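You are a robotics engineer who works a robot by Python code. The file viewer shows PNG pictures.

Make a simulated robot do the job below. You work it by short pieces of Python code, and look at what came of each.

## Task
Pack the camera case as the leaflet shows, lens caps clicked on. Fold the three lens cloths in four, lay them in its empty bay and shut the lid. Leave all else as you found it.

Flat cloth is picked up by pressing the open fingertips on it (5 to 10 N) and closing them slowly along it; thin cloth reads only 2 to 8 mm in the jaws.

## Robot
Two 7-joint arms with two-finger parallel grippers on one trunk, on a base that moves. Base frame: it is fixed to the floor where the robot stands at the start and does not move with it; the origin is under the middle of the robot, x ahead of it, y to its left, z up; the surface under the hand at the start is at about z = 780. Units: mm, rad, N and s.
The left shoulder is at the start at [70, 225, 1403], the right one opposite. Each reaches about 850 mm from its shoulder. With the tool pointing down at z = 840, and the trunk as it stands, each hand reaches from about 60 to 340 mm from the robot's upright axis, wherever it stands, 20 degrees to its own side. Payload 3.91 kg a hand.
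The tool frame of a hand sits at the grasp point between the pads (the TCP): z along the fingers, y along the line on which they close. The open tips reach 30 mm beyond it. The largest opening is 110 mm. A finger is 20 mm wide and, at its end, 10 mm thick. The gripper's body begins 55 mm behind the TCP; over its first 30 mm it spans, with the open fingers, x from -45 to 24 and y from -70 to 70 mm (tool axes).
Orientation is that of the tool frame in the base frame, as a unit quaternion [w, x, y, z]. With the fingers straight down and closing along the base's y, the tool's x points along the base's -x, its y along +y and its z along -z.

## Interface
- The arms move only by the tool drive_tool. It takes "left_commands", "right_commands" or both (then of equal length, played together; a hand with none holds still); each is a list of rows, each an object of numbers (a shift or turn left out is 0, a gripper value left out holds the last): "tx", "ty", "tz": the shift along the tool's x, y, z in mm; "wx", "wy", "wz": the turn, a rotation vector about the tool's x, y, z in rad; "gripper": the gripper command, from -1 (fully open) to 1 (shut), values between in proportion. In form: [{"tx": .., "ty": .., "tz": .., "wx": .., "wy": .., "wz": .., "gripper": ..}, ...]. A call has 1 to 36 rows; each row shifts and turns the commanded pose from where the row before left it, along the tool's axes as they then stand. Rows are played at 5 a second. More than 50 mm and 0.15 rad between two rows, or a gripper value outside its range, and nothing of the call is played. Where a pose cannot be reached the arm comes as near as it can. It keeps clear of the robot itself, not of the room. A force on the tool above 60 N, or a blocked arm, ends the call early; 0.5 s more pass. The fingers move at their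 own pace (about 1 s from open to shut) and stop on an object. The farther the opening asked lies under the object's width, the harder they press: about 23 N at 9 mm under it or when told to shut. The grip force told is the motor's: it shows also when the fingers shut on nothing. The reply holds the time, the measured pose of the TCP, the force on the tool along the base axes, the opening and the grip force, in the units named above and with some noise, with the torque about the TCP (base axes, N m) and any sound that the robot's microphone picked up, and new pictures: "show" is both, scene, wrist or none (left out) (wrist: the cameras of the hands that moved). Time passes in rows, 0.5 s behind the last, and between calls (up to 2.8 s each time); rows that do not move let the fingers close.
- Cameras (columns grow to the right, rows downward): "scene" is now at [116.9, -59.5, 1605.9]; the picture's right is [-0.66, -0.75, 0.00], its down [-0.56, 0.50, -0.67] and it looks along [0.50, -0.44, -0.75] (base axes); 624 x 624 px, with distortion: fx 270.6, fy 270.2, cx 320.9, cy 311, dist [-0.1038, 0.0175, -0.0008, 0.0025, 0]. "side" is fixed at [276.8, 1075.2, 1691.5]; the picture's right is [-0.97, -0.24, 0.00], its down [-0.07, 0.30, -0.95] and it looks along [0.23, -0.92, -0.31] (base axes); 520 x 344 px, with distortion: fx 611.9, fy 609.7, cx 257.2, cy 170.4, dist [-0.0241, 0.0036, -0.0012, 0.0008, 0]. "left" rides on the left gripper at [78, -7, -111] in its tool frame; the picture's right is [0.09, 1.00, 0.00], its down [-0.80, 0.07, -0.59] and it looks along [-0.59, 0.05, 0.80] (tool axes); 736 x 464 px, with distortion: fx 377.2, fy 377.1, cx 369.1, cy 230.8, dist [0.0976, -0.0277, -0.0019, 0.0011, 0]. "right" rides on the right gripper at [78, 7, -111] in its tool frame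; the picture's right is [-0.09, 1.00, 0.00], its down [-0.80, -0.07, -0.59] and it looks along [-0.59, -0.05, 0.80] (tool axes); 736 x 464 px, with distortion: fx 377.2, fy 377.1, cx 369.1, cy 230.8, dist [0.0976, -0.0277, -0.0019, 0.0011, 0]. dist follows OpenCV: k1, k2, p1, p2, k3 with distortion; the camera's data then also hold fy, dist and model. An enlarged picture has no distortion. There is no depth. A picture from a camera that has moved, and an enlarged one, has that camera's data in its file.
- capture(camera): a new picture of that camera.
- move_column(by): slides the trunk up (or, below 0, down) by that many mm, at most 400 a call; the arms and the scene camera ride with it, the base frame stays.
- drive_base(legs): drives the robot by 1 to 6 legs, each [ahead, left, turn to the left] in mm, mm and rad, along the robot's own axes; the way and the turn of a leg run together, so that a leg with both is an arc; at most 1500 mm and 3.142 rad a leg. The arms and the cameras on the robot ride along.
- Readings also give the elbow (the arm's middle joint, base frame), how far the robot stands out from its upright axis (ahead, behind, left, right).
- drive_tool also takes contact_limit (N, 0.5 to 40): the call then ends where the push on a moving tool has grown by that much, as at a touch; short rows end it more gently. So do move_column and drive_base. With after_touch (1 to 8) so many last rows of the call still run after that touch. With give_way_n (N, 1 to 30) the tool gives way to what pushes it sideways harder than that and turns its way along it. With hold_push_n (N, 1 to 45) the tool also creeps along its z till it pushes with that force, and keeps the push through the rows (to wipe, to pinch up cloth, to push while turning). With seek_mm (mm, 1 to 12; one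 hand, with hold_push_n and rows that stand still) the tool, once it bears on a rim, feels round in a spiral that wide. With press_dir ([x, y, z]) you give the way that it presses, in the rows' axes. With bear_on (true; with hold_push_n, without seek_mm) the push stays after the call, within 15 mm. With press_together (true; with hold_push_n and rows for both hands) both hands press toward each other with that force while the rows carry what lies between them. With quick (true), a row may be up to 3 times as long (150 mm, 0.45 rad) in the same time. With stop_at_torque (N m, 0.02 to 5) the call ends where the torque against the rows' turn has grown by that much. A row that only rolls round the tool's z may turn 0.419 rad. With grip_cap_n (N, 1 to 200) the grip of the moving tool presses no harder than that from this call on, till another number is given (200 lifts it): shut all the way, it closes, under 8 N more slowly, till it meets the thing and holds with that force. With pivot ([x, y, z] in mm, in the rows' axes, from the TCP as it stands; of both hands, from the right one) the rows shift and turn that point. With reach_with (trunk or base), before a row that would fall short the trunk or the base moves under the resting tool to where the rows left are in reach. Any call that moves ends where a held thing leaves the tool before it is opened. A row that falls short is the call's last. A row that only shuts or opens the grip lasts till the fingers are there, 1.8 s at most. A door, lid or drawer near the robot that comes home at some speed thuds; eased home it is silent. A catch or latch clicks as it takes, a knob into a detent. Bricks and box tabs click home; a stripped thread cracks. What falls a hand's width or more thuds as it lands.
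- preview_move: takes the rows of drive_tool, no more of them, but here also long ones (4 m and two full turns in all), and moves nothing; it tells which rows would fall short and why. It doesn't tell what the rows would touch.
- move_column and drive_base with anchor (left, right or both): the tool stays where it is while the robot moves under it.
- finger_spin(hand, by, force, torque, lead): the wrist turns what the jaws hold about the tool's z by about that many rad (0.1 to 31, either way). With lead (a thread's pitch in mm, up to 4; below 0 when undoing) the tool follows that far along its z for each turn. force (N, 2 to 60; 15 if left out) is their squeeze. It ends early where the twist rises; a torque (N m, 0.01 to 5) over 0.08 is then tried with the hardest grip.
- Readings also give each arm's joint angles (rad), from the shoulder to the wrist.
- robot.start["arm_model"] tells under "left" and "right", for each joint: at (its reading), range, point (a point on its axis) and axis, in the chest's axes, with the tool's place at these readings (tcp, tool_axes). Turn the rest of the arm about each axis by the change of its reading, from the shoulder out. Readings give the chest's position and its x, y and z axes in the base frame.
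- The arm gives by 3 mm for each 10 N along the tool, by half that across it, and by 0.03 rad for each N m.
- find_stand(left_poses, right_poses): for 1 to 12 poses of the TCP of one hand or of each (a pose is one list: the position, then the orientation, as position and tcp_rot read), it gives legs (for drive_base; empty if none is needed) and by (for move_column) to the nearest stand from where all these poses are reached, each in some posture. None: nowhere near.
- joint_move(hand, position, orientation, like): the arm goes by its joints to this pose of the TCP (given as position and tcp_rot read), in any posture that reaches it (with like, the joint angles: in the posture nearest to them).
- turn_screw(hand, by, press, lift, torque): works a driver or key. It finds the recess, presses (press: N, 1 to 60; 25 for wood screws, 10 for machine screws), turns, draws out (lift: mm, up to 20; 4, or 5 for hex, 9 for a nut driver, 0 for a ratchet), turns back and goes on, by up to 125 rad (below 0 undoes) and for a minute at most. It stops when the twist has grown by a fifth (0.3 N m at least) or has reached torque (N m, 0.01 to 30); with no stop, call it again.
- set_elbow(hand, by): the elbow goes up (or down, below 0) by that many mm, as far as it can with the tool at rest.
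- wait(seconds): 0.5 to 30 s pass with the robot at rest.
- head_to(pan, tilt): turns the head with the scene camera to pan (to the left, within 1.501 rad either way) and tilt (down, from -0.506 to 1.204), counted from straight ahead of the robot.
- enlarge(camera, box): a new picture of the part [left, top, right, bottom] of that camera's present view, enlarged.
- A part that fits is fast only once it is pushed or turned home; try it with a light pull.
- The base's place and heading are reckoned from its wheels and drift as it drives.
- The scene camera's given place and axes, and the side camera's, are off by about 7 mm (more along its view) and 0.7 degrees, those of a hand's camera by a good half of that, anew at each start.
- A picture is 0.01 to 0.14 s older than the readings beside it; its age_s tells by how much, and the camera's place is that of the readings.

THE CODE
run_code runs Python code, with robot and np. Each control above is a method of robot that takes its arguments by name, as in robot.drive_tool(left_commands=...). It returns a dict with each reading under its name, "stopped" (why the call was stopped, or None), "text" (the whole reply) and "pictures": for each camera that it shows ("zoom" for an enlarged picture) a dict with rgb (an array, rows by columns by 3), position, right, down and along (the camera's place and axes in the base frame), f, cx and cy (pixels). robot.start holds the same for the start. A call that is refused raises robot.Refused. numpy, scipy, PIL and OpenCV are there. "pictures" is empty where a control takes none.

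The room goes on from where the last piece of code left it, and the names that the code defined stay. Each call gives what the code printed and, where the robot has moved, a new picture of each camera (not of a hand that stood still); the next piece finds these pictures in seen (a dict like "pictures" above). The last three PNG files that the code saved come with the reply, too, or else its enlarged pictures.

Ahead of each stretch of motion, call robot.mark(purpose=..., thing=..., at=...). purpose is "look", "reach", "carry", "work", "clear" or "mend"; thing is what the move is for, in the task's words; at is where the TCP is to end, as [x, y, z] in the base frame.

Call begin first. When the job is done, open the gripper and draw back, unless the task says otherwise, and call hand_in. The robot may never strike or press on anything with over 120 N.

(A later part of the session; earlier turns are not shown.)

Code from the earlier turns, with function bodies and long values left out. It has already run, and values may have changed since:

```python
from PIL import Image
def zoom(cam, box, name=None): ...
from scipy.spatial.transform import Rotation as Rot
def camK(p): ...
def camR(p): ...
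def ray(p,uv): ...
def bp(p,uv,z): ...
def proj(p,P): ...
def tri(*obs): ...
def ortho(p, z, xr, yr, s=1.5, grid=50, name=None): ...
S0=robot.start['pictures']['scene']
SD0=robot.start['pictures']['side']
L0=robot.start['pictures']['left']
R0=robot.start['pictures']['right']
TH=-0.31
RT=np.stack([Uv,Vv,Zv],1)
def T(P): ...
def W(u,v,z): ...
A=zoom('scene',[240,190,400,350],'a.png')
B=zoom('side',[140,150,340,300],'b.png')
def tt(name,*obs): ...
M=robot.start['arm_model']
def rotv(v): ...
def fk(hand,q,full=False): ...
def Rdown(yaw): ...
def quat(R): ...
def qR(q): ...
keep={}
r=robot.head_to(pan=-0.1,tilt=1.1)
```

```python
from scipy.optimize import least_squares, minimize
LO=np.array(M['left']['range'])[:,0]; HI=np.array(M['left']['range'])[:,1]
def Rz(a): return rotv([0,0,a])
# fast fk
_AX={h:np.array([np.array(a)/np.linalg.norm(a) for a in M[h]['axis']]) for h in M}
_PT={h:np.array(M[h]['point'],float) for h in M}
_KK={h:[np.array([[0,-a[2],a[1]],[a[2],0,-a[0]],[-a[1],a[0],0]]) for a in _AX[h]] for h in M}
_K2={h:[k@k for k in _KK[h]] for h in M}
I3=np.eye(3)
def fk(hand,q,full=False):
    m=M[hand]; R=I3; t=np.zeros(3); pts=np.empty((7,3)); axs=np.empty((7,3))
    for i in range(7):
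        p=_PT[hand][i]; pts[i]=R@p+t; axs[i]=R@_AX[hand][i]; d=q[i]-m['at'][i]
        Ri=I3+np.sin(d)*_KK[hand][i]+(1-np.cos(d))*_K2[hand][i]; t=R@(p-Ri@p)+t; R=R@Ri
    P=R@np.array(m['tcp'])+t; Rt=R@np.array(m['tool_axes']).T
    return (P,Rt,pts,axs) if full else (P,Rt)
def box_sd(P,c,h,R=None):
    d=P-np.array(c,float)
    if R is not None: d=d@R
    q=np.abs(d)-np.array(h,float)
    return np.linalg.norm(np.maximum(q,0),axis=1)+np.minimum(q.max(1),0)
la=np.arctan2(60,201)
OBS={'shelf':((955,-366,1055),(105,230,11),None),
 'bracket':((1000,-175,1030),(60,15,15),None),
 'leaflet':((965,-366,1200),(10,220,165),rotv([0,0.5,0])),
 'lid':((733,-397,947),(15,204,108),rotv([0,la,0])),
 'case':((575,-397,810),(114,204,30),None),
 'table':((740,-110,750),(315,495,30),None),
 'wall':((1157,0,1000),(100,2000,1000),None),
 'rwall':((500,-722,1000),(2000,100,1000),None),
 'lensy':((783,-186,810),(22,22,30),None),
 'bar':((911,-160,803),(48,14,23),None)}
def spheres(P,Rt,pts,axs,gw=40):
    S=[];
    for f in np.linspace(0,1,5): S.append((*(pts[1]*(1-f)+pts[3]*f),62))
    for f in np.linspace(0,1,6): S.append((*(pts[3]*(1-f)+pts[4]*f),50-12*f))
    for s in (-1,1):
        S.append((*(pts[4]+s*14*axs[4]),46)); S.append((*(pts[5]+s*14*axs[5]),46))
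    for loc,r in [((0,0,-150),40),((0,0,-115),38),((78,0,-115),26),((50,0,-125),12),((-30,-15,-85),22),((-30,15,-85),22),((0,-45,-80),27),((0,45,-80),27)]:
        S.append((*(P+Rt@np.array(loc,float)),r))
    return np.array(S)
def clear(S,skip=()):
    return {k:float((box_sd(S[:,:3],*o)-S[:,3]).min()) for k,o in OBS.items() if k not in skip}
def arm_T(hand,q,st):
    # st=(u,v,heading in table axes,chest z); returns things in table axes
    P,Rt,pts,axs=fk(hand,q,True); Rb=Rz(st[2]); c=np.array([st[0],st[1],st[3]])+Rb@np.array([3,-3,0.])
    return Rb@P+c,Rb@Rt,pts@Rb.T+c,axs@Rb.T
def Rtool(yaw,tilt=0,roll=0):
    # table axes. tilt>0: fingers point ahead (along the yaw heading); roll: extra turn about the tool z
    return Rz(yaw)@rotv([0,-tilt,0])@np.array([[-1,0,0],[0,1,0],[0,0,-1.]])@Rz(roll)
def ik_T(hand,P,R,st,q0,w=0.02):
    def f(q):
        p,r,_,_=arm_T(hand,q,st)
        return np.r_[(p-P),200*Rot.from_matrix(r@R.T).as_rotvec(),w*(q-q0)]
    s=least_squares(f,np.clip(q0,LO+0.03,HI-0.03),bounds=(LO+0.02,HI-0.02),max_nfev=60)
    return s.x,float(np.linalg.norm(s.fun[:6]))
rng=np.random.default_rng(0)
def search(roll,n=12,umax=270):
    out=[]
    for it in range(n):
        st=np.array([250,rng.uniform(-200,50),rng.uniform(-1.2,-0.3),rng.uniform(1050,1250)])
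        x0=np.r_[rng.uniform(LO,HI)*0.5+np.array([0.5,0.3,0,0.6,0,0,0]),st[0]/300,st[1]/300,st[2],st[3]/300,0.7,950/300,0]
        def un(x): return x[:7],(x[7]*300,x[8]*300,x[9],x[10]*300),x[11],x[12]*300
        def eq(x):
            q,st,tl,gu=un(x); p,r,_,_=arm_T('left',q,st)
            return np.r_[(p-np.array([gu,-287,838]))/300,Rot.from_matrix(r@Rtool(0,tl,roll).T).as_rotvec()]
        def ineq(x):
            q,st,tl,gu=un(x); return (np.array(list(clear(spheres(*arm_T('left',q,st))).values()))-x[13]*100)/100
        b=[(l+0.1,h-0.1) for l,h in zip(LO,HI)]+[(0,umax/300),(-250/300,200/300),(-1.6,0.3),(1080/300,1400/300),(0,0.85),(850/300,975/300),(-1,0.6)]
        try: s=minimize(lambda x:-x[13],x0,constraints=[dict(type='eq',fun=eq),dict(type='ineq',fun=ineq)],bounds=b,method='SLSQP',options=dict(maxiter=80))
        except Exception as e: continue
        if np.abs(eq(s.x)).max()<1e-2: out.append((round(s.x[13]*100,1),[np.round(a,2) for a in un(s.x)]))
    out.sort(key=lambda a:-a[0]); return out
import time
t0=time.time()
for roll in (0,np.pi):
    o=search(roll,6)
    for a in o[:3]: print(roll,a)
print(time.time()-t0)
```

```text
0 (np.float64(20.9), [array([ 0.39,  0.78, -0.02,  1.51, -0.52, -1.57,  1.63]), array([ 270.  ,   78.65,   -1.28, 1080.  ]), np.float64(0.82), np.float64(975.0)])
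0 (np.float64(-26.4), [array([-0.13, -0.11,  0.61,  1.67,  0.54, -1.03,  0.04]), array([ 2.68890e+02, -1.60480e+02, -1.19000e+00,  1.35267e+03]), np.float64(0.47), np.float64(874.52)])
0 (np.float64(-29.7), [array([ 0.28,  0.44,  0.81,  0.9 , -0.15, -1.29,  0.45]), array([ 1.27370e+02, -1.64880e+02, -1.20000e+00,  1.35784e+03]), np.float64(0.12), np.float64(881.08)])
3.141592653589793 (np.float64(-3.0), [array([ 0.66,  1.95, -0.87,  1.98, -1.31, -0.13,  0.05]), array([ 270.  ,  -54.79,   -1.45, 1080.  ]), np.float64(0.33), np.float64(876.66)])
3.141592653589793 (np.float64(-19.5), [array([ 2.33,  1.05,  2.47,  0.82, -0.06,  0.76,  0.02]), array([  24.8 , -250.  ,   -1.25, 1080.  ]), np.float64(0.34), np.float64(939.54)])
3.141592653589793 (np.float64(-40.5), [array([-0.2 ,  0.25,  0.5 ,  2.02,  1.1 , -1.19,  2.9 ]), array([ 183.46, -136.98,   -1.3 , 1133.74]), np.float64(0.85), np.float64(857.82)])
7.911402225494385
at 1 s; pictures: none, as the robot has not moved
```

```python
OBS['plate']=((910,-287,807),(73,4,28),None)
def opt_plate(x0,roll,umax=280,zmin=1080,tl=(-1.0,1.0),gz=842):
    def un(x): return x[:7],(x[7]*300,x[8]*300,x[9],x[10]*300),x[11],x[12]*300
    def eq(x):
        q,st,t,gu=un(x); p,r,_,_=arm_T('left',q,st)
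        Rg=Rtool(0,t,roll); tip=np.array([gu,-287,822.])
        return np.r_[(p+r[:,2]*20-tip)/300,Rot.from_matrix(r@Rg.T).as_rotvec()]
    def ineq(x):
        q,st,t,gu=un(x); c=clear(spheres(*arm_T('left',q,st))); c['plate']+=25
        return (np.array(list(c.values()))-x[13]*100)/100
    b=[(l+0.12,h-0.12) for l,h in zip(LO,HI)]+[(0,umax/300),(-250/300,200/300),(-1.7,0.3),(zmin/300,1400/300),tl,(850/300,972/300),(-1,0.6)]
    s=minimize(lambda x:-x[13],x0,constraints=[dict(type='eq',fun=eq),dict(type='ineq',fun=ineq)],bounds=b,method='SLSQP',options=dict(maxiter=100))
    q,st,t,gu=un(s.x)
    return np.abs(eq(s.x)).max(),round(s.x[13]*100,1),q.round(2),np.round(st,2),round(t,2),round(gu),{k:round(v) for k,v in clear(spheres(*arm_T('left',q,st))).items() if v<45},arm_T('left',q,st)[2][3].round()
t0=time.time()
for roll in (0,np.pi):
  for t,gu in ((0.8,965),(-0.8,855)):
    res=[]
    for it in range(5):
        st=(270,rng.uniform(-50,120),rng.uniform(-1.5,-1.0),1100)
        q,e=ik_T('left',np.array([gu,-287,840.]),Rtool(0,t,roll),st,rng.uniform(LO,HI)*0.5+np.array([0.3,0.5,0,0.7,0,0,0]),w=0.5)
        o=opt_plate(np.r_[q,st[0]/300,st[1]/300,st[2],st[3]/300,t,gu/300,0],roll)
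        if o[0]<5e-3: res.append(o[1:])
    res.sort(key=lambda a:-a[0])
    for a in res[:2]: print(round(roll,1),a)
print(time.time()-t0)
```

```text
0 (np.float64(15.0), array([ 0.33,  0.65,  0.16,  1.62, -0.75, -1.66,  1.7 ]), array([ 276.13,   42.41,   -1.24, 1080.  ]), np.float64(0.76), 972, {'shelf': 15, 'leaflet': 39, 'lid': 15, 'table': 20, 'plate': 9}, array([717.,  19., 862.]))
0 (np.float64(14.9), array([ 0.34,  0.66,  0.1 ,  1.61, -0.62, -1.66,  1.61]), array([ 280.  ,   55.23,   -1.24, 1080.  ]), np.float64(0.76), 972, {'shelf': 15, 'leaflet': 39, 'lid': 15, 'table': 23, 'plate': 9}, array([723.,  28., 865.]))
0 (np.float64(-1.4), array([ 1.47,  0.75, -2.4 ,  0.35,  0.86,  1.89, -1.54]), array([ 280.  ,  121.1 ,   -1.27, 1080.  ]), np.float64(-0.73), 850, {'shelf': -1, 'bracket': -1, 'leaflet': 15, 'wall': 11, 'plate': 25}, array([ 768.,  -38., 1042.]))
0 (np.float64(-1.4), array([ 1.47,  0.75, -2.4 ,  0.35,  0.86,  1.89, -1.54]), array([ 280.  ,  121.24,   -1.27, 1080.  ]), np.float64(-0.73), 850, {'shelf': -1, 'bracket': -1, 'leaflet': 15, 'wall': 11, 'plate': 25}, array([ 768.,  -38., 1042.]))
3.1 (np.float64(15.0), array([ 0.57,  0.6 , -0.17,  1.49, -0.67, -1.61, -1.47]), array([ 2.6656e+02,  2.5200e+01, -1.0500e+00,  1.0800e+03]), np.float64(0.76), 972, {'shelf': 15, 'leaflet': 39, 'lid': 15, 'table': 38, 'plate': 22}, array([716.,  28., 880.]))
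3.1 (np.float64(15.0), array([ 0.73,  0.56, -0.37,  1.33, -0.55, -1.6 , -1.47]), array([ 2.79710e+02,  8.39700e+01, -1.06000e+00,  1.08155e+03]), np.float64(0.76), 972, {'shelf': 15, 'leaflet': 39, 'lid': 15, 'plate': 22}, array([734.,  44., 902.]))
3.1 (np.float64(-2.3), array([-0.75,  1.83, -0.37,  1.58, -0.44, -0.2 , -0.  ]), array([ 205.31, -131.61,   -1.39, 1305.35]), np.float64(0.38), 892, {'shelf': -2, 'leaflet': 24, 'lid': -2}, array([ 738., -167., 1342.]))
3.1 (np.float64(-24.4), array([ 0.34,  1.09, -0.73,  0.53, -1.35,  0.21, -1.15]), array([ 2.65640e+02, -2.49890e+02, -1.24000e+00,  1.37608e+03]), np.float64(-0.37), 899, {'shelf': -24, 'leaflet': -24, 'wall': 9}, array([ 768., -218., 1239.]))
10.87622332572937
at 1 s; pictures: none, as the robot has not moved
```

```python
HINGE=np.array([690,0,850.])
def lid_box(al):
    d=np.array([-np.cos(al),0,np.sin(al)]); n=np.array([np.sin(al),0,np.cos(al)])
    c=HINGE+np.array([0,-397,0])+d*106+n*14
    return (c,(15,204,108),np.stack([n,[0,1,0],d],1))
def best_ik(hand,P,R,st,skip=(),n=5,seeds=None):
    best=None
    for it in range(n):
        q0=np.array([rng.uniform(-0.3,1.2),rng.uniform(0,1.5),rng.uniform(-1.2,0.8),1.3,rng.uniform(-1,1),rng.uniform(-1.5,0.5),rng.uniform(-2,2)]) if not seeds or it>=len(seeds) else np.array(seeds[it])
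        q,e=ik_T(hand,np.array(P,float),R,st,q0,w=0.5)
        if e>2: continue
        c=clear(spheres(*arm_T(hand,q,st)),skip); k=min(c,key=c.get); jm=float(np.minimum(q-LO,HI-q).min())
        sc=min(c[k],60)+100*min(jm,0.3)
        if best is None or sc>best[0]: best=(sc,k,round(c[k]),round(jm,2),q.round(2),arm_T(hand,q,st)[2][3].round())
    return best[1:] if best else None
def Rrim(al,camleft=True):
    d=np.array([-np.cos(al),0,np.sin(al)]); n=np.array([np.sin(al),0,np.cos(al)])
    y=d if camleft else -d
    return np.stack([np.cross(y,n),y,n],1)
def rimP(al,v=-470): return HINGE+np.array([0,v,0])+210*np.array([-np.cos(al),0,np.sin(al)])-12*np.array([np.sin(al),0,np.cos(al)])
def test(st):
    print('stand',st)
    OBS['lid']=lid_box(np.radians(50))
    print('plate',best_ik('left',(900,-287,842),Rtool(0,0.6),st,('plate',)))
    print('plate up',best_ik('left',(880,-287,915),Rtool(0,0.6),st))
    for a in (107,50):
        for cl in (True,False): print('rim',a,cl,best_ik('right',rimP(np.radians(a)),Rrim(np.radians(a),cl),st,('lid',)))
    OBS['lid']=lid_box(np.radians(107))
    print('plate in',best_ik('left',(660,-300,850),Rtool(np.pi/2,0.6),st))
    print('red',best_ik('left',(787,131,830),Rtool(0),st))
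    print('red in',best_ik('left',(655,-385,850),Rtool(0),st))
    print('blue',best_ik('left',(873,167,830),Rtool(0.3),st))
    print('bar',best_ik('left',(925,-160,830),Rtool(0,0.6),st,('bar','lensy')))
    print('bar in',best_ik('left',(490,-270,840),Rtool(-np.pi/2,0.6),st))
    print('lens y',best_ik('left',(783,-186,835),Rtool(-np.pi/2,0.6),st,('lensy',)))
    print('blue in',best_ik('left',(495,-380,850),Rtool(0),st))
test((240,-90,-0.5,1220))
test((240,-130,-0.6,1280))
```

```text
stand (240, -90, -0.5, 1220)
plate ('shelf', 15, 0.59, array([ 0.66,  0.19, -0.69,  1.18, -0.02, -1.33,  1.1 ]), array([600.,  18., 995.]))
plate up ('shelf', 11, 0.47, array([ 0.65,  0.19, -0.65,  1.39,  0.14, -1.53,  0.91]), array([600.,  19., 994.]))
rim 107 True ('rwall', 57, 0.58, array([ 0.4 ,  0.51, -0.37,  1.92, -0.52, -0.61,  2.42]), array([ 230., -503.,  984.]))
rim 107 False ('rwall', 26, 0.59, array([ 0.48,  0.64, -0.51,  1.92, -0.44, -0.57, -0.61]), array([ 224., -534., 1011.]))
rim 50 True ('case', 27, 0.41, array([-0.37,  0.01,  0.22,  1.84, -0.7 ,  0.82,  1.58]), array([ 113., -284.,  933.]))
rim 50 False ('case', 23, 0.64, array([-0.41,  0.32, -0.09,  1.88, -0.07,  0.89, -1.24]), array([  65., -358.,  951.]))
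plate in None
red ('table', 80, 0.1, array([ 0.07, -0.  ,  0.71,  1.85, -0.15, -1.91, -0.06]), array([447.,  67., 922.]))
red in ('lid', 7, 0.16, array([ 0.54, -0.25, -0.73,  1.22,  0.75, -1.85,  0.52]), array([509., -79., 981.]))
blue ('table', 103, 0.17, array([ 0.26,  0.24,  0.63,  1.49,  0.11, -1.84,  0.03]), array([527., 102., 945.]))
bar ('lid', 7, 0.62, array([ 0.36,  0.22, -0.33,  1.42,  0.36, -1.25,  0.44]), array([545.,  67., 952.]))
bar in ('case', 39, 0.34, array([ 0.34,  0.61, -1.07,  2.18, -0.86, -0.92,  1.11]), array([569., 167., 983.]))
lens y ('lid', 17, 0.35, array([ 0.55,  0.82, -0.67,  1.6 , -1.11, -0.23,  0.78]), array([ 620.,  198., 1045.]))
blue in ('case', 63, 0.1, array([ 0.26, -0.22, -0.95,  1.57,  0.27, -1.91,  1.21]), array([446., -38., 943.]))
stand (240, -130, -0.6, 1280)
plate ('lid', 19, 0.61, array([ 0.4 ,  0.21, -0.48,  1.26,  0.42, -1.19,  0.62]), array([ 564.,  -15., 1015.]))
plate up ('shelf', 11, 0.59, array([ 0.43,  0.19, -0.53,  1.44,  0.87, -1.37,  0.2 ]), array([ 566.,  -23., 1018.]))
rim 107 True ('rwall', 87, 0.53, array([ 0.23,  0.13, -0.36,  1.81, -0.4 , -0.62,  1.93]), array([ 224., -430.,  995.]))
rim 107 False ('rwall', 48, 0.47, array([ 0.2 ,  0.07, -0.31,  1.81, -0.42, -0.64, -1.28]), array([ 228., -412.,  991.]))
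rim 50 True ('case', 24, 0.71, array([-0.29,  0.31, -0.34,  1.67, -0.04,  1.  ,  1.8 ]), array([  70., -389., 1000.]))
rim 50 False ('case', 25, 0.65, array([-0.31,  0.25, -0.26,  1.66, -0.19,  1.  , -1.44]), array([  74., -374.,  997.]))
plate in ('lid', -23, 0.02, array([ 1.48, -0.25, -2.45,  0.91, -1.45,  0.56, -1.48]), array([ 610., -216., 1238.]))
red ('table', 103, 0.27, array([ 0.02, -0.01,  0.95,  1.73, -0.15, -1.74, -0.21]), array([448.,  17., 980.]))
red in ('lid', 7, 0.26, array([ 0.27, -0.11, -0.49,  1.45,  0.21, -1.74,  0.89]), array([481., -73., 999.]))
blue ('table', 103, 0.33, array([ 0.23,  0.27,  1.02,  1.31, -0.59, -1.68,  0.44]), array([ 542.,   54., 1005.]))
bar ('shelf', 8, 0.92, array([ 0.27,  0.62, -0.39,  1.44, -0.35, -1.09,  1.36]), array([ 588.,  107., 1044.]))
bar in ('case', 39, 0.33, array([ 0.31,  0.9 , -1.32,  2.19, -0.29, -0.78,  0.82]), array([ 605.,  163., 1090.]))
lens y ('lid', 17, 0.68, array([ 0.41,  1.09, -0.83,  1.63, -0.79, -0.05,  0.76]), array([ 632.,  188., 1145.]))
blue in ('case', 63, 0.21, array([ 0.13, -0.02, -0.92,  1.68,  0.4 , -1.8 ,  1.13]), array([453., -31., 984.]))
at 1 s; pictures: none, as the robot has not moved
```

```python
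def logR(R):
    v=np.array([R[2,1]-R[1,2],R[0,2]-R[2,0],R[1,0]-R[0,1]])/2; s=np.linalg.norm(v); c=(np.trace(R)-1)/2
    if s<1e-6: return v if c>0 else Rot.from_matrix(R).as_rotvec()
    return v/s*np.arctan2(s,c)
def jac(hand,q,st):
    p,r,pts,axs=arm_T(hand,q,st)
    return p,r,np.vstack([np.cross(axs,p-pts).T,200*axs.T])
def ikq(hand,P,R,st,q,it=40):
    q=np.array(q,float)
    for i in range(it):
        p,r,J=jac(hand,q,st); e=np.r_[P-p,200*logR(R@r.T)]
        if np.linalg.norm(e)<0.2: break
        dq=J.T@np.linalg.solve(J@J.T+25*np.eye(6),e); m=np.abs(dq).max()
        q=np.clip(q+dq*min(1,0.4/m),LO,HI)
    return q,float(np.linalg.norm(e))
def scan(hand,P,R,st,skip=(),seeds=6):
    P=np.array(P,float); sols=[]
    for k in range(seeds):
        q0=np.array([rng.uniform(-0.3,1.2),rng.uniform(0,1.5),rng.uniform(-1.5,0.8),1.3,rng.uniform(-1,1),rng.uniform(-1.5,0.5),rng.uniform(-2.5,2.5)])
        q,e=ikq(hand,P,R,st,q0)
        if e>1 or any(np.abs(q-s).max()<0.25 for s in sols): continue
        for sg in (1,-1):
            qq=q.copy(); prev=None
            for j in range(25):
                sols.append(qq)
                n=np.linalg.svd(jac(hand,qq,st)[2])[2][-1]
                n=n*sg*np.sign(n[2]) if prev is None else n*np.sign(n@prev); prev=n
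                q2,e=ikq(hand,P,R,st,np.clip(qq+0.2*n,LO,HI),8)
                if e>1 or np.abs(q2-qq).max()<0.05: break
                qq=q2
    best=None
    for q in sols:
        c=clear(spheres(*arm_T(hand,q,st)),skip); k=min(c,key=c.get); jm=float(np.minimum(q-LO,HI-q).min())
        sc=min(c[k],60)+100*min(jm,0.3)+0.1*min(c.get('rwall',99),100)
        if best is None or sc>best[0]: best=(sc,k,round(c[k]),round(jm,2),q.round(2),arm_T(hand,q,st)[2][3].round())
    return best[1:] if best else None
for st in [(240,-130,-0.6,1280),(240,-130,-0.6,1350),(240,-130,-0.6,1400),(260,-170,-0.5,1300),(260,-170,-0.5,1360)]:
    print(st)
    OBS['lid']=lid_box(np.radians(107))
    print(' in ',scan('left',(660,-290,855),Rtool(np.pi/2,0.6),st,seeds=10))
    OBS['lid']=lid_box(np.radians(50))
    print(' get',scan('left',(890,-287,842),Rtool(0,0.6),st,('plate',)))
    print(' up ',scan('left',(850,-287,915),Rtool(0,0.6),st,('plate',)))
OBS['lid']=lid_box(np.radians(107))
```

```text
(240, -130, -0.6, 1280)
 in  ('lid', -22, 0.08, array([ 1.54, -0.23, -2.49,  1.03, -1.37,  0.59, -1.41]), array([ 618., -213., 1256.]))
 get ('shelf', 25, 0.68, array([ 0.4 ,  0.28, -0.54,  1.31,  0.3 , -1.23,  0.8 ]), array([ 572.,    2., 1018.]))
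 up  ('shelf', 26, 0.53, array([ 0.39,  0.36, -0.63,  1.6 ,  0.45, -1.48,  0.73]), array([ 580.,   24., 1023.]))
(240, -130, -0.6, 1350)
 in  ('lid', -22, 0.02, array([ 0.4 , -0.01, -0.68,  1.1 ,  0.04, -1.99,  2.69]), array([ 525.,  -70., 1080.]))
 get ('shelf', 25, 0.59, array([ 0.4 ,  0.19, -0.53,  1.07,  0.34, -1.02,  0.78]), array([ 560.,  -21., 1084.]))
 up  ('shelf', 26, 0.62, array([ 0.32,  0.22, -0.58,  1.41,  0.65, -1.25,  0.51]), array([ 546.,    0., 1075.]))
(240, -130, -0.6, 1400)
 in  ('lid', -22, 0.26, array([ 0.67, -0.14, -0.47,  0.44, -1.13, -1.71, -2.54]), array([ 558., -139., 1180.]))
 get ('lid', 28, 0.41, array([ 0.43,  0.01, -0.33,  0.8 ,  0.47, -0.77,  0.52]), array([ 540.,  -69., 1135.]))
 up  ('shelf', 26, 0.82, array([ 0.51,  0.47, -0.87,  1.3 , -0.23, -1.18,  1.61]), array([ 613.,   34., 1166.]))
(260, -170, -0.5, 1300)
 in  ('lid', -22, 0.09, array([ 1.49, -0.25, -2.44,  1.09, -1.37,  0.47, -1.38]), array([ 638., -219., 1263.]))
 get ('shelf', 25, 0.66, array([ 0.36,  0.26, -0.6 ,  1.33,  0.31, -1.18,  0.77]), array([ 564.,   -6., 1031.]))
 up  ('shelf', 26, 0.6, array([ 0.34,  0.31, -0.7 ,  1.61,  0.65, -1.41,  0.52]), array([ 566.,   10., 1033.]))
(260, -170, -0.5, 1360)
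 in  ('lid', -22, 0.02, array([ 0.34,  0.01, -0.78,  1.17,  0.07, -1.98,  2.67]), array([ 525.,  -71., 1082.]))
 get ('lid', 26, 0.55, array([ 0.34,  0.15, -0.55,  1.11,  0.39, -0.99,  0.67]), array([ 548.,  -34., 1085.]))
 up  ('shelf', 26, 0.66, array([ 0.28,  0.25, -0.66,  1.47,  0.57, -1.24,  0.59]), array([ 545.,    3., 1082.]))
at 1 s; pictures: none, as the robot has not moved
```

```python
from scipy.spatial.transform import Slerp
last=r
def upd(r):
    global last
    if 'left_position' in r: last=r
    return r
def pose(hand,r=None):
    r=r or last
    return np.array(r[hand+'_position'],float)@RT, RT.T@qR(r[hand+'_tcp_rot'])
def stand(r=None):
    r=r or last; x,y,h=r['robot x, y, heading']; p=np.array([x,y,0])@RT
    return (p[0],p[1],h-TH,r['chest position'][2])
def show(r,hands=('left','right')):
    s=f"t={r['t']} stop={r['stopped']}"
    for h in hands:
        P,R=pose(h,r)
        s+=f"\n {h}: P={P.round(1)} z={R[:,2].round(3)} y={R[:,1].round(3)} F={(np.array(r[h+'_force'])@RT).round(1)} w={r[h+'_grip_width']} gf={r[h+'_gripper_force']} q={np.round(r[h+'_joint angles'],2)} el={T(r[h+'_elbow']).round()}"
    s+=f"\n stand={np.round(stand(r),2)}"
    known=('t:','left_','right_','trunk','robot x','stands','chest','head')
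    extra=[l for l in r['text'].split('\n') if not l.startswith(known)]
    print(s,*extra)
def gval(w): return float(np.clip(1-2*w/110,-1,1))
def dense(P0,R0,wps,rad=40):
    # wps: list of (P,R[,width]); polyline with rounded corners -> dense samples, parameter s in waypoint units
    Ps=[np.array(P0,float)]+[np.array(w[0],float) for w in wps]; Rs=[R0]
    for w in wps: Rs.append(Rs[-1] if w[1] is None else w[1])
    n=len(wps); N=60; s=np.linspace(0,n,n*N+1)
    P=np.stack([np.interp(s,np.arange(n+1),[p[k] for p in Ps]) for k in range(3)],1)
    rads=rad if hasattr(rad,'__len__') else [rad]*(n-1)
    for i in range(1,n):
        la_,lb=np.linalg.norm(Ps[i]-Ps[i-1]),np.linalg.norm(Ps[i+1]-Ps[i])
        if la_<1 or lb<1 or rads[i-1]<=0: continue
        fa,fb=min(rads[i-1]/la_,0.5),min(rads[i-1]/lb,0.5)
        a=Ps[i]+(Ps[i-1]-Ps[i])*fa; b=Ps[i]+(Ps[i+1]-Ps[i])*fb
        m=(s>=i-fa)&(s<=i+fb); t=np.where(s[m]<i,0.5*(s[m]-(i-fa))/fa,0.5+0.5*(s[m]-i)/fb)[:,None]
        P[m]=(1-t)**2*a+2*t*(1-t)*Ps[i]+t**2*b
    Rr=Slerp(np.arange(n+1),Rot.from_matrix(np.array(Rs)))(s)
    return s,P,Rr
def timing(cost,ease=True):
    c=np.r_[0,np.cumsum(cost)]; L=c[-1]
    if not ease: k=max(1,int(np.ceil(L))); return np.interp(np.arange(1,k+1)*L/k,c,np.arange(len(c)))
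    k=max(1,int(np.ceil(L+(1.2 if L>1 else 0.5))))
    w=np.ones(k)
    if k>=3: w[0]=w[-1]=0.4
    tt_=np.cumsum(w)/w.sum()*L
    return np.interp(tt_,c,np.arange(len(c)))
def plan(wp,v=40,w=0.125,rad=40,ease=True,start=None):
    # wp: dict hand -> waypoints (same count for both hands); v may be a list, one for each leg
    D={h:dense(*(start[h] if start else pose(h)),x,rad) for h,x in wp.items()}
    cost=0
    for h,(s,P,Rr) in D.items():
        vv=np.array(v,float)[np.minimum(s[:-1].astype(int),len(v)-1)] if hasattr(v,'__len__') else v
        cost=np.maximum(cost,np.maximum(np.linalg.norm(np.diff(P,axis=0),axis=1)/vv,(Rr[:-1].inv()*Rr[1:]).magnitude()/w))
    idx=timing(cost+1e-7,ease); out={}; poses={}
    for h,(s,P,Rr) in D.items():
        si=np.interp(idx,np.arange(len(s)),s)
        Pi=np.stack([np.interp(si,s,P[:,k]) for k in range(3)],1); Ri=Slerp(s,Rr)(np.clip(si,s[0],s[-1])).as_matrix()
        p,R=P[0],Rr[0].as_matrix(); rows=[]; lastleg=-1
        for k in range(len(si)):
            d=R.T@(Pi[k]-p); a=logR(R.T@Ri[k])
            row=dict(tx=float(d[0]),ty=float(d[1]),tz=float(d[2]),wx=float(a[0]),wy=float(a[1]),wz=float(a[2]))
            leg=min(int(si[k]-1e-6),len(wp[h])-1) if k else 0
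            for j in range(lastleg+1,leg+1):
                if len(wp[h][j])>2 and wp[h][j][2] is not None: row['gripper']=gval(wp[h][j][2])
            lastleg=max(leg,lastleg); rows.append(row); p,R=Pi[k],Ri[k]
        out[h]=rows; poses[h]=(Pi,Ri)
    return out,poses
def play(rows,**kw):
    n=len(next(iter(rows.values())))
    for i in range(0,n,36):
        r=upd(robot.drive_tool(**{h+'_commands':x[i:i+36] for h,x in rows.items()},**kw))
        if r['stopped']: break
    return r
def go(hand,wps,v=40,w=0.125,rad=40,ease=True,tail=(),quiet=False,**kw):
    rows,_=plan({hand:wps},v,w,rad,ease); rows[hand]+=list(tail)
    r=play(rows,**kw)
    if not quiet: show(r,(hand,))
    return r
def go2(lw,rw,v=40,w=0.125,rad=40,ease=True,quiet=False,**kw):
    rows,_=plan({'left':lw,'right':rw},v,w,rad,ease); r=play(rows,**kw)
    if not quiet: show(r)
    return r
def prev(wp,**kw):
    rows,_=plan(wp,**kw); print(len(next(iter(rows.values()))),'rows:',robot.preview_move(**{h+'_commands':x[:36] for h,x in rows.items()})['text'])
def grip(hand,width,n=1,**kw):
    r=upd(robot.drive_tool(**{hand+'_commands':[dict(gripper=gval(width))]+[{}]*(n-1)},**kw)); show(r,(hand,)); return r
def mark(purpose,thing,P): robot.mark(purpose=purpose,thing=thing,at=[float(x) for x in W(*P)])
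def jmove(hand,P,R,like=None):
    kw={} if like is None else dict(like=[float(x) for x in like])
    r=upd(robot.joint_move(hand=hand,position=[float(x) for x in W(*P)],orientation=quat(RT@R),**kw)); show(r,(hand,)); return r
def toT(p):
    p=dict(p)
    for k in ('position','right','down','along'): p[k]=np.array(p[k],float)@RT
    return p
def carry_back(P,R,st):
    # pose now that becomes (P,R) once the robot is at stand st
    c=stand(); Rr=Rz(c[2]-st[2])
    return Rr@(np.array(P,float)-[st[0],st[1],st[3]])+[c[0],c[1],c[3]], Rr@R
stA=(240,-130,-0.6,1300)
Pl,Rl=np.array([760,131,930.]),Rtool(0)
Pr,Rr_=np.array([370,-460,930.]),Rtool(0.55,0.45)
a=scan('left',Pl,Rl,stA); b=scan('right',Pr,Rr_,stA); print(a,b,sep='\n')
print(carry_back(Pl,Rl,stA)[0],carry_back(Pr,Rr_,stA)[0],stand())
print(arm_T('left',last['left_joint angles'],stand())[0],pose('left')[0])
print(arm_T('right',last['right_joint angles'],stand())[0],pose('right')[0])
rz=zoom('scene',[305,210,365,270],'a.png')
```

```text
('table', 203, 0.52, array([-0.11,  2.02, -0.72,  1.96, -0.65,  0.15,  2.48]), array([ 604.,  229., 1416.]))
('rwall', 71, 0.13, array([-0.48, -0.21,  0.02,  2.37,  0.97, -1.88, -2.2 ]), array([ 109., -238., 1031.]))
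[ 114.32833589  571.14595958 1032.7       ] [ 340.89346004  -99.71113737 1032.7       ] (np.float64(0.6703492649755377), np.float64(0.5297469801204688), 0.309, 1402.7)
[ 368.62215631   61.24994017 1054.52343463] [ 370.39903807   59.84607421 1052.2       ]
[ 415.31829682 -293.43877623 1124.93028804] [ 418.18667095 -295.19965826 1121.5       ]
at 1 s; pictures: a.png
```

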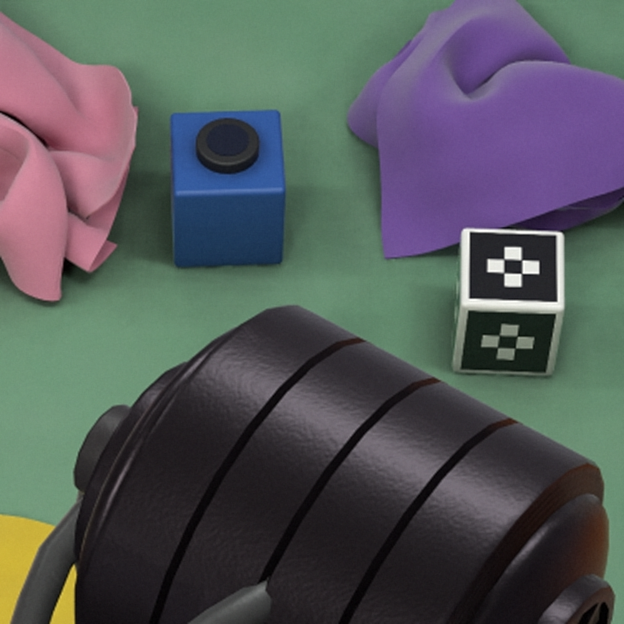

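```python
Pl,Rl=np.array([745,-60,935.]),Rtool(-0.35,0.7)
Pr,Rr_=np.array([600,-470,1085.]),Rrim(np.radians(107),True)
ql,e=ikq('left',Pl,Rl,stA,[0.3,0.6,-0.6,1.6,-0.3,-1.0,0.9]); print(ql.round(2),e,arm_T('left',ql,stA)[2][3].round(),{k:round(v) for k,v in clear(spheres(*arm_T('left',ql,stA))).items() if v<120})
qr,e=ikq('right',Pr,Rr_,stA,[0.1,0.13,-0.36,2.1,-0.4,-0.62,1.93]); print(qr.round(2),e,arm_T('right',qr,stA)[2][3].round(),{k:round(v) for k,v in clear(spheres(*arm_T('right',qr,stA))).items() if v<120})
cl=carry_back(Pl,Rl,stA); cr=carry_back(Pr,Rr_,stA); print(cl[0],cr[0])
# joint-space sweeps now, and the drive
s0=stand()
for h,q1 in (('left',ql),('right',qr)):
    q0=np.array(last[h+'_joint angles'])
    print(h,[min((round(v),k) for k,v in clear(spheres(*arm_T(h,q0+(q1-q0)*f,s0))).items()) for f in np.linspace(0,1,6)])
    print(h,[min((round(v),k) for k,v in clear(spheres(*arm_T(h,q1,(s0[0]+(stA[0]-s0[0])*f,s0[1]+(stA[1]-s0[1])*f,s0[2]+(stA[2]-s0[2])*f,1403)))).items()) for f in np.linspace(0,1,6)])
```

```text
[-0.95  1.12  0.26  2.33 -0.21 -0.87  1.46] 0.035596030371173704 [ 504.  292. 1210.] {'lid': 92}
[-0.17  0.33 -0.13  2.27 -0.56 -0.58  2.1 ] 0.0036664402578874423 [  93. -419. 1017.] {'rwall': 79}
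[ 255.78822516  441.93644086 1037.7       ] [ 490.12539366   75.58812101 1187.7       ]
left [(330, 'table'), (253, 'table'), (233, 'table'), (263, 'table'), (307, 'table'), (344, 'table')]
left [(344, 'table'), (301, 'table'), (277, 'table'), (270, 'table'), (229, 'lid'), (110, 'lid')]
right [(114, 'rwall'), (89, 'rwall'), (94, 'rwall'), (128, 'rwall'), (188, 'rwall'), (267, 'rwall')]
right [(267, 'rwall'), (221, 'rwall'), (185, 'rwall'), (160, 'rwall'), (132, 'rwall'), (79, 'rwall')]
at 1 s; pictures: none, as the robot has not moved
```

```python
def ik_el(hand,P,R,st,q,elz):
    P=np.array(P,float); q,e=ikq(hand,P,R,st,q)
    for j in range(60):
        n=np.linalg.svd(jac(hand,q,st)[2])[2][-1]
        z0=arm_T(hand,q,st)[2][3][2]; dz=(arm_T(hand,q+0.01*n,st)[2][3][2]-z0)/0.01
        if abs(z0-elz)<3: break
        q2,e=ikq(hand,P,R,st,np.clip(q+n*np.clip((elz-z0)/dz,-0.1,0.1),LO+0.05,HI-0.05))
        if e>1: break
        q=q2
    return q
ql=ik_el('left',Pl,Rl,stA,ql,1080); print(ql.round(2),arm_T('left',ql,stA)[2][3].round())
mark('reach','checker plate',cl[0]); r=jmove('left',cl[0],cl[1],ql)
mark('reach','case lid',cr[0]); r=jmove('right',cr[0],cr[1],qr)
```

```text
[-0.72  0.4   0.32  2.32 -0.4  -0.94  0.84] [ 358.  211. 1080.]
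t=4.4 stop=None
 left: P=[ 255.9  441.7 1037.9] z=[ 0.545  0.344 -0.765] y=[-0.532  0.847  0.002] F=[-1.3 -2.1 -0.8] w=109.9 gf=0.1 q=[-0.72  0.41  0.32  2.33 -0.39 -0.94  0.85] el=[-198.  305. 1186.]
 stand=[6.7000e-01 5.3000e-01 3.1000e-01 1.4028e+03]
t=7.9 stop=None
 right: P=[ 490.6   76.1 1187.8] z=[ 0.584  0.755 -0.297] y=[0.182 0.235 0.955] F=[ 0.1 -0.3  1.9] w=109.9 gf=0.1 q=[ 0.09  0.88 -0.55  2.28 -0.16 -0.52  2.42] el=[ 236. -397. 1208.]
 stand=[6.7000e-01 5.3000e-01 3.1000e-01 1.4034e+03]
at 8 s; pictures: scene, right, left, side
```

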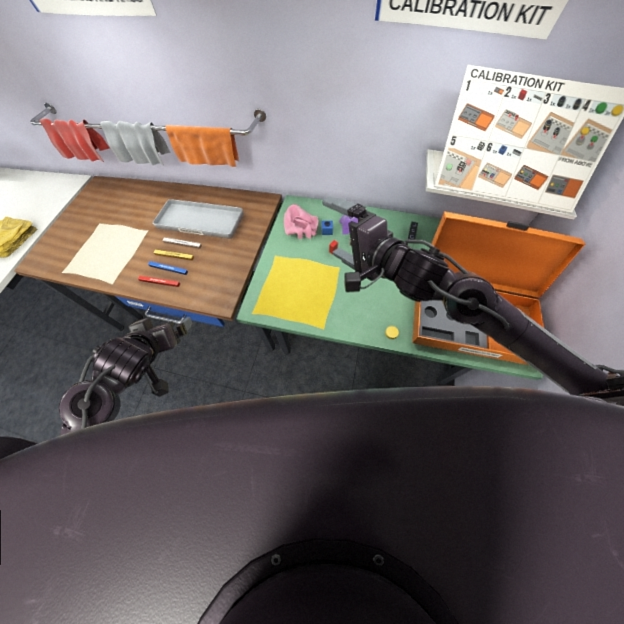

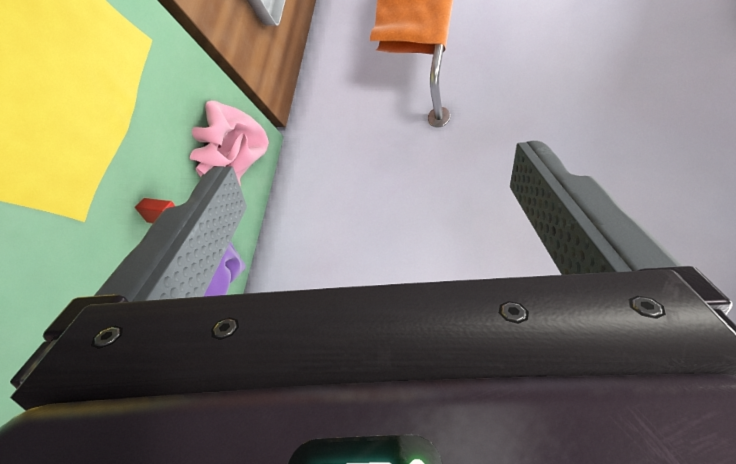

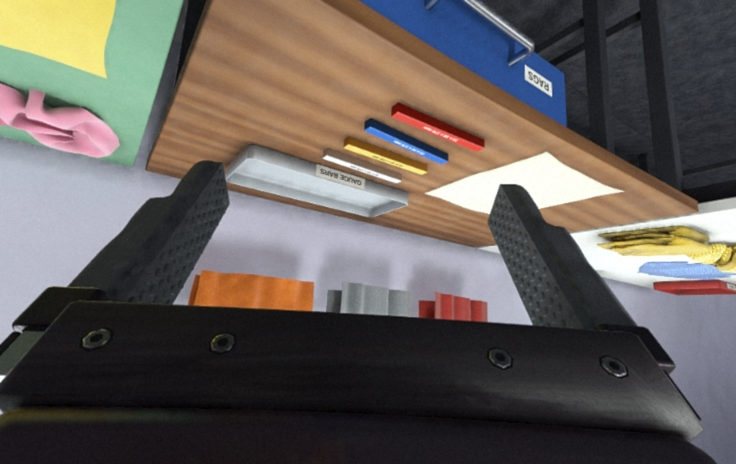

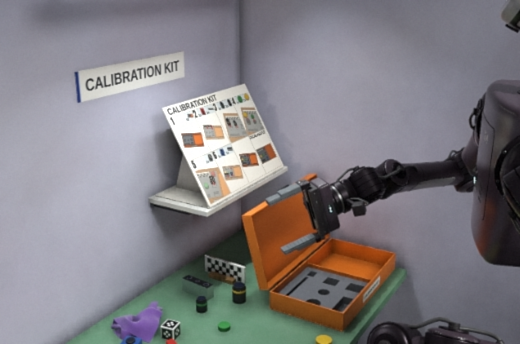

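```python
r=upd(robot.set_elbow(hand='right',by=-90)); show(r)
for st in [stA,(240,-90,-0.55,1300),(250,-60,-0.55,1300)]:
    for h in ('left','right'):
        a=arm_T(h,r[h+'_joint angles'],st)
        print(st,h,a[0].round(),a[2][3].round(),{k:round(v) for k,v in clear(spheres(*a)).items() if v<120})
```

```text
t=9.3 stop=None
 left: P=[ 254.9  443.7 1036.9] z=[ 0.545  0.344 -0.765] y=[-0.532  0.847  0.002] F=[-0.8 -1.3 -1.1] w=109.9 gf=0.1 q=[-0.72  0.41  0.32  2.32 -0.39 -0.93  0.85] el=[-198.  305. 1187.]
 right: P=[ 489.9   76.7 1187.4] z=[ 0.586  0.754 -0.298] y=[0.181 0.236 0.955] F=[0.3 0.3 1.3] w=109.9 gf=0.0 q=[-0.17  0.34 -0.13  2.27 -0.57 -0.58  2.12] el=[ 140. -295. 1121.]
 stand=[6.7000e-01 5.3000e-01 3.1000e-01 1.4031e+03]
(240, -130, -0.6, 1300) left [745. -60. 935.] [ 359.  214. 1083.] {'lid': 93}
(240, -130, -0.6, 1300) right [ 599. -470. 1086.] [  92. -422. 1018.] {'rwall': 78}
(240, -90, -0.55, 1300) left [740.   5. 935.] [ 342.  259. 1083.] {}
(240, -90, -0.55, 1300) right [ 615. -411. 1086.] [ 107. -389. 1018.] {}
(250, -60, -0.55, 1300) left [750.  35. 935.] [ 352.  289. 1083.] {}
(250, -60, -0.55, 1300) right [ 625. -381. 1086.] [ 117. -359. 1018.] {}
at 9 s; pictures: scene, side
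```

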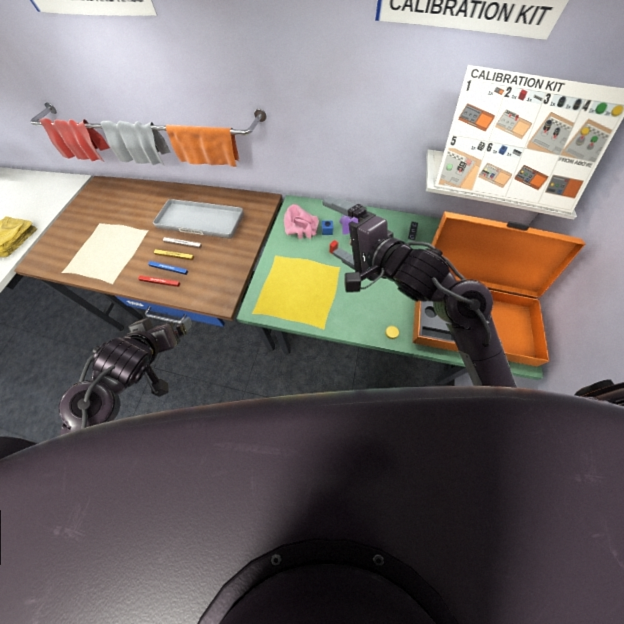

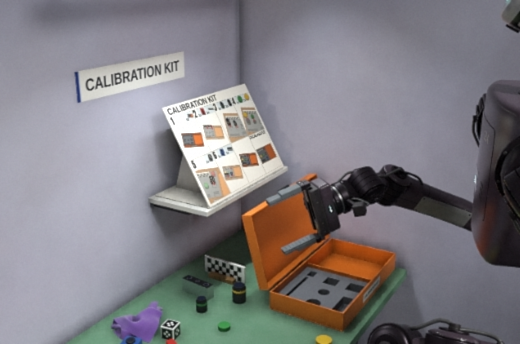

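```python
keep['SD_fing']=(zoom('side',[255,165,355,265]),pose('right'))
keep['S1_yellow']=zoom('scene',[240,190,400,350])
def arc_leg(st):
    c=stand(); d=Rz(-c[2])@np.array([st[0]-c[0],st[1]-c[1],0]); th=st[2]-c[2]
    k=1 if abs(th)<1e-4 else (th/2)/np.sin(th/2); e=Rz(-th/2)@d*k
    return [float(e[0]),float(e[1]),float(th)]
leg=arc_leg((240,-115,-0.58)); print(leg)
mark('reach','case lid and checker plate',(605,-450,1086))
r=upd(robot.drive_base(legs=[leg])); show(r)
if not r['stopped']:
    r=upd(robot.move_column(by=-103)); show(r)
    r=upd(robot.head_to(pan=0.42,tilt=1.0))
```

```text
[261.2611012526593, -84.90934242468651, -0.889]
t=12.1 stop=None
 left: P=[ 744.4  -24.5 1037.5] z=[ 0.616 -0.195 -0.763] y=[0.304 0.953 0.002] F=[-2.8  0.2 -1.5] w=109.9 gf=0.0 q=[-0.73  0.41  0.32  2.33 -0.38 -0.93  0.85] el=[ 347.  232. 1187.]
 right: P=[ 615.5 -440.5 1188.5] z=[ 0.954  0.04  -0.297] y=[0.297 0.015 0.955] F=[ 0.8 -1.   2.5] w=109.9 gf=0.1 q=[-0.17  0.35 -0.13  2.27 -0.57 -0.59  2.12] el=[ 106. -414. 1121.]
 stand=[ 2.4208e+02 -1.1420e+02 -5.6000e-01  1.4031e+03]
t=13.9 stop=None
 left: P=[745.4 -25.5 934.7] z=[ 0.614 -0.195 -0.765] y=[0.303 0.953 0.001] F=[-1.8  1.6  0.2] w=109.9 gf=0.1 q=[-0.72  0.41  0.32  2.33 -0.39 -0.93  0.85] el=[ 347.  232. 1084.]
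 right: P=[ 616.4 -441.7 1085.3] z=[ 0.954  0.042 -0.297] y=[0.297 0.013 0.955] F=[ 0.6 -1.7  2.6] w=109.9 gf=0.0 q=[-0.16  0.35 -0.13  2.27 -0.57 -0.59  2.12] el=[ 107. -415. 1018.]
 stand=[ 2.4220e+02 -1.1426e+02 -5.6000e-01  1.3002e+03]
at 15 s; pictures: scene, right, left, side, 041_zoom.png, 042_zoom.png
```

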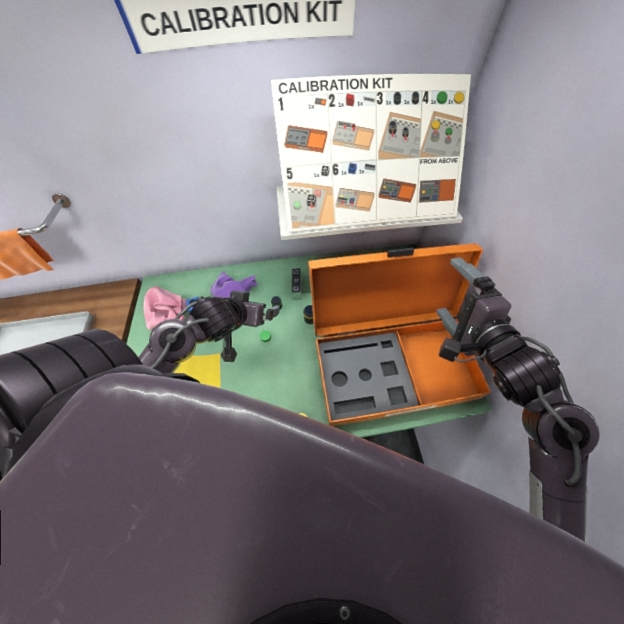

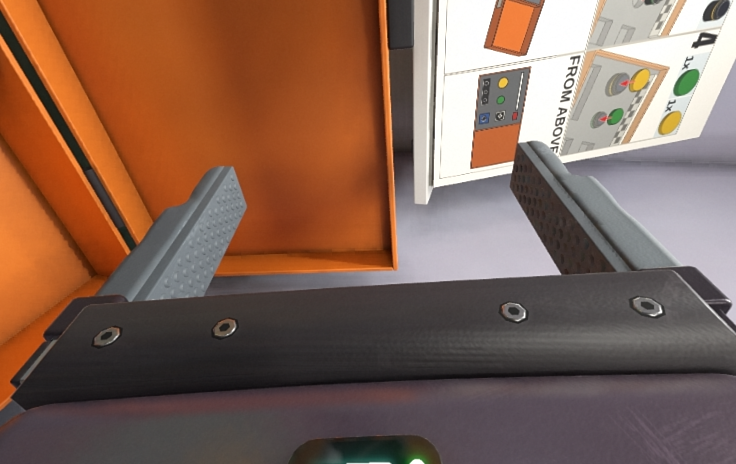

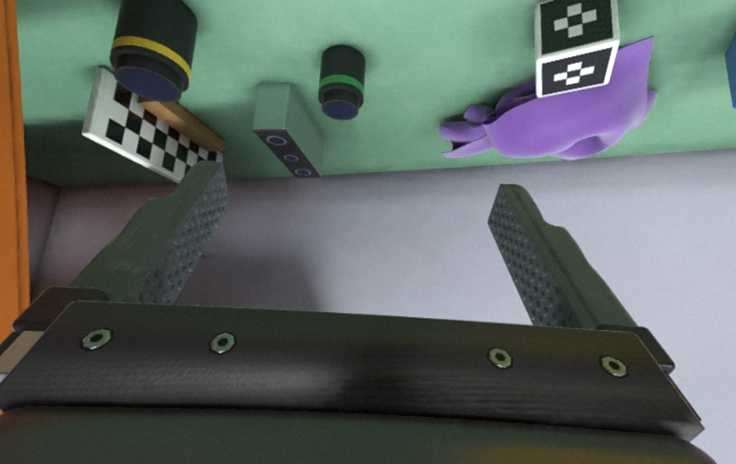

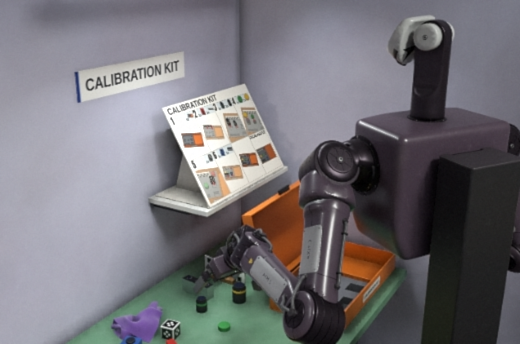

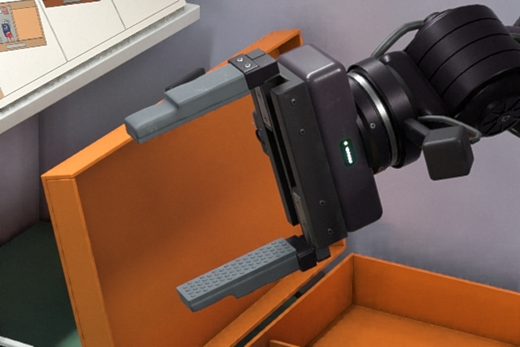

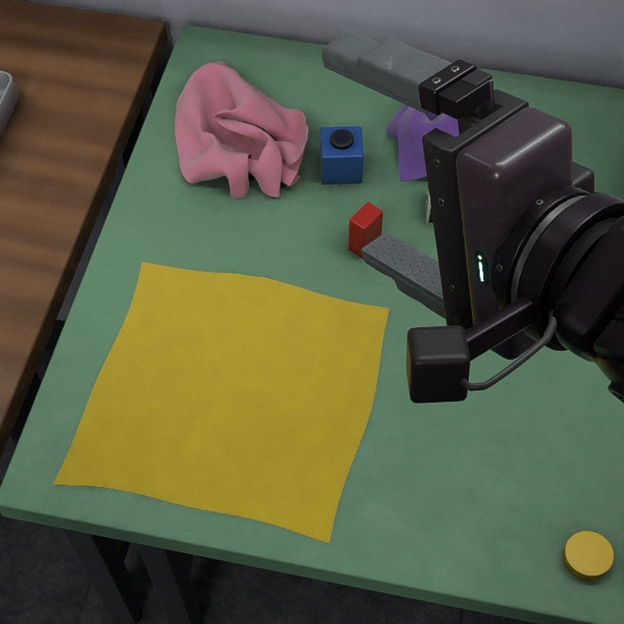

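```python
np.set_printoptions(suppress=True,linewidth=170)
def snap(cam,box=None,name=None):
    # picture in table axes, with the hand pose it was taken at
    rr=robot.enlarge(camera=cam,box=box) if box else robot.capture(camera=cam)
    p=toT(rr['pictures']['zoom' if box else cam]); p['cam']=cam
    if cam in('left','right'): p['hand']=pose(cam)
    if name: Image.fromarray(p['rgb']).save(name)
    return p
pl=snap('left'); pr=snap('right')
for h,p in (('left',pl),('right',pr)):
    P,R=p['hand']; print(h,(R.T@(p['position']-P)).round(2),(camR(p)@R).round(4))
    print(proj(p,[P+R@np.array(x) for x in [(10,-55,30),(-10,-55,30),(10,55,30),(-10,55,30)]]).round(1))
def sheet(ims,name,cols=2):
    h=max(i.shape[0] for i in ims); w=max(i.shape[1] for i in ims); rows=(len(ims)+cols-1)//cols
    S=np.zeros((h*rows,w*cols,3),np.uint8)
    for k,i in enumerate(ims): S[(k//cols)*h:(k//cols)*h+i.shape[0],(k%cols)*w:(k%cols)*w+i.shape[1]]=i
    Image.fromarray(S).save(name)
FL=snap('left',[170,120,560,300],'a.png'); FR=snap('right',[170,100,560,280],'b.png')
SC=snap('scene',[305,310,425,430],'c.png')
for p in (FL,FR):
    P,R=p['hand']; print(proj(p,[P+R@np.array(x) for x in [(10,-55,30),(-10,-55,30),(10,55,30),(-10,55,30)]]).round(1))
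print(robot.capture(camera='left').keys())
```

```text
left [  77.77   -6.78 -111.48] [[ 0.0893  0.996  -0.0004]
 [-0.801   0.0716 -0.5944]
 [-0.592   0.0534  0.8042]]
[[232.  146.4]
 [238.4 190.4]
 [504.2 168.8]
 [490.1 209.6]]
right [  77.32    5.35 -111.3 ] [[-0.0882  0.9961 -0.    ]
 [-0.8008 -0.0709 -0.5947]
 [-0.5924 -0.0525  0.8039]]
[[236.9 167.6]
 [250.8 208.5]
 [510.3 145. ]
 [503.5 189.3]]
[[115.3 109.5]
 [126.3 192.6]
 [632.8 151.9]
 [607.1 229.2]]
[[123.9 187.3]
 [149.3 265.1]
 [643.7 145. ]
 [632.1 228.6]]
dict_keys(['stopped', 'text', 'taken', 'pictures'])
at 15 s; pictures: a.png, b.png, c.png
```

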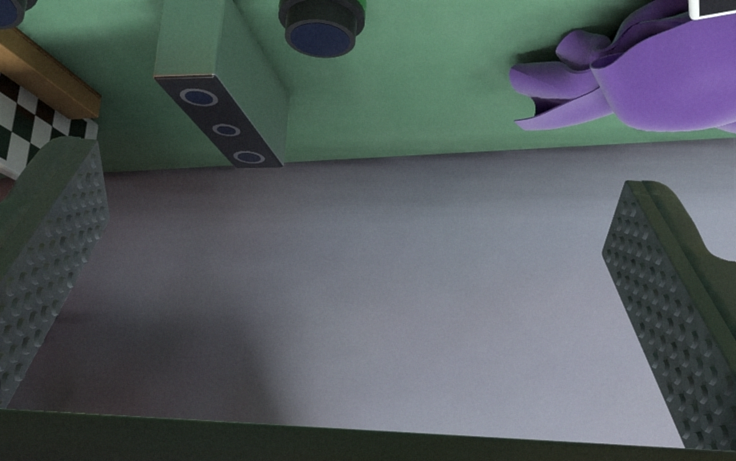

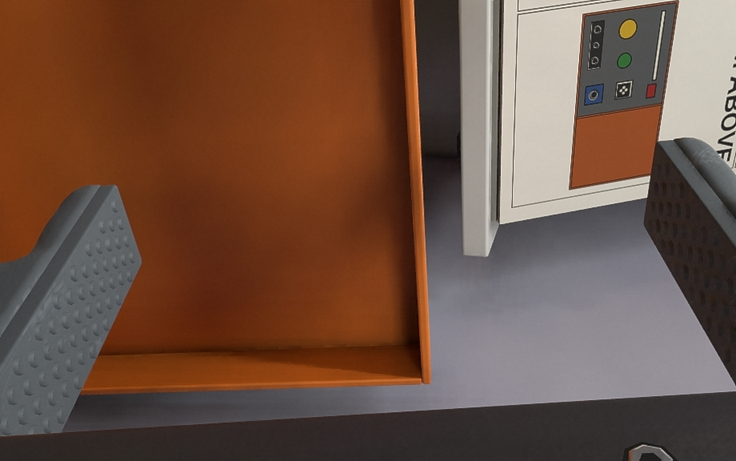

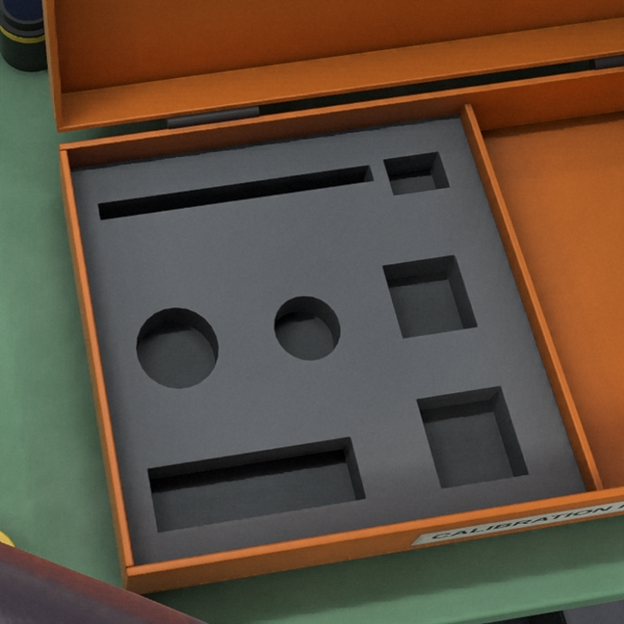

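```python
F1=snap('left',[170,145,290,220]); F2=snap('left',[440,165,560,240]); F3=snap('right',[180,148,300,223]); F4=snap('right',[460,125,580,200])
def gam(im,g=0.6): return (255*(im/255.)**g).astype(np.uint8)
sheet([gam(f['rgb']) for f in (F1,F2,F3,F4)],'a.png')
print([f['rgb'].shape for f in (F1,F2,F3,F4)])
```

```text
[(461, 736, 3), (461, 736, 3), (461, 736, 3), (461, 736, 3)]
at 15 s; pictures: a.png
```

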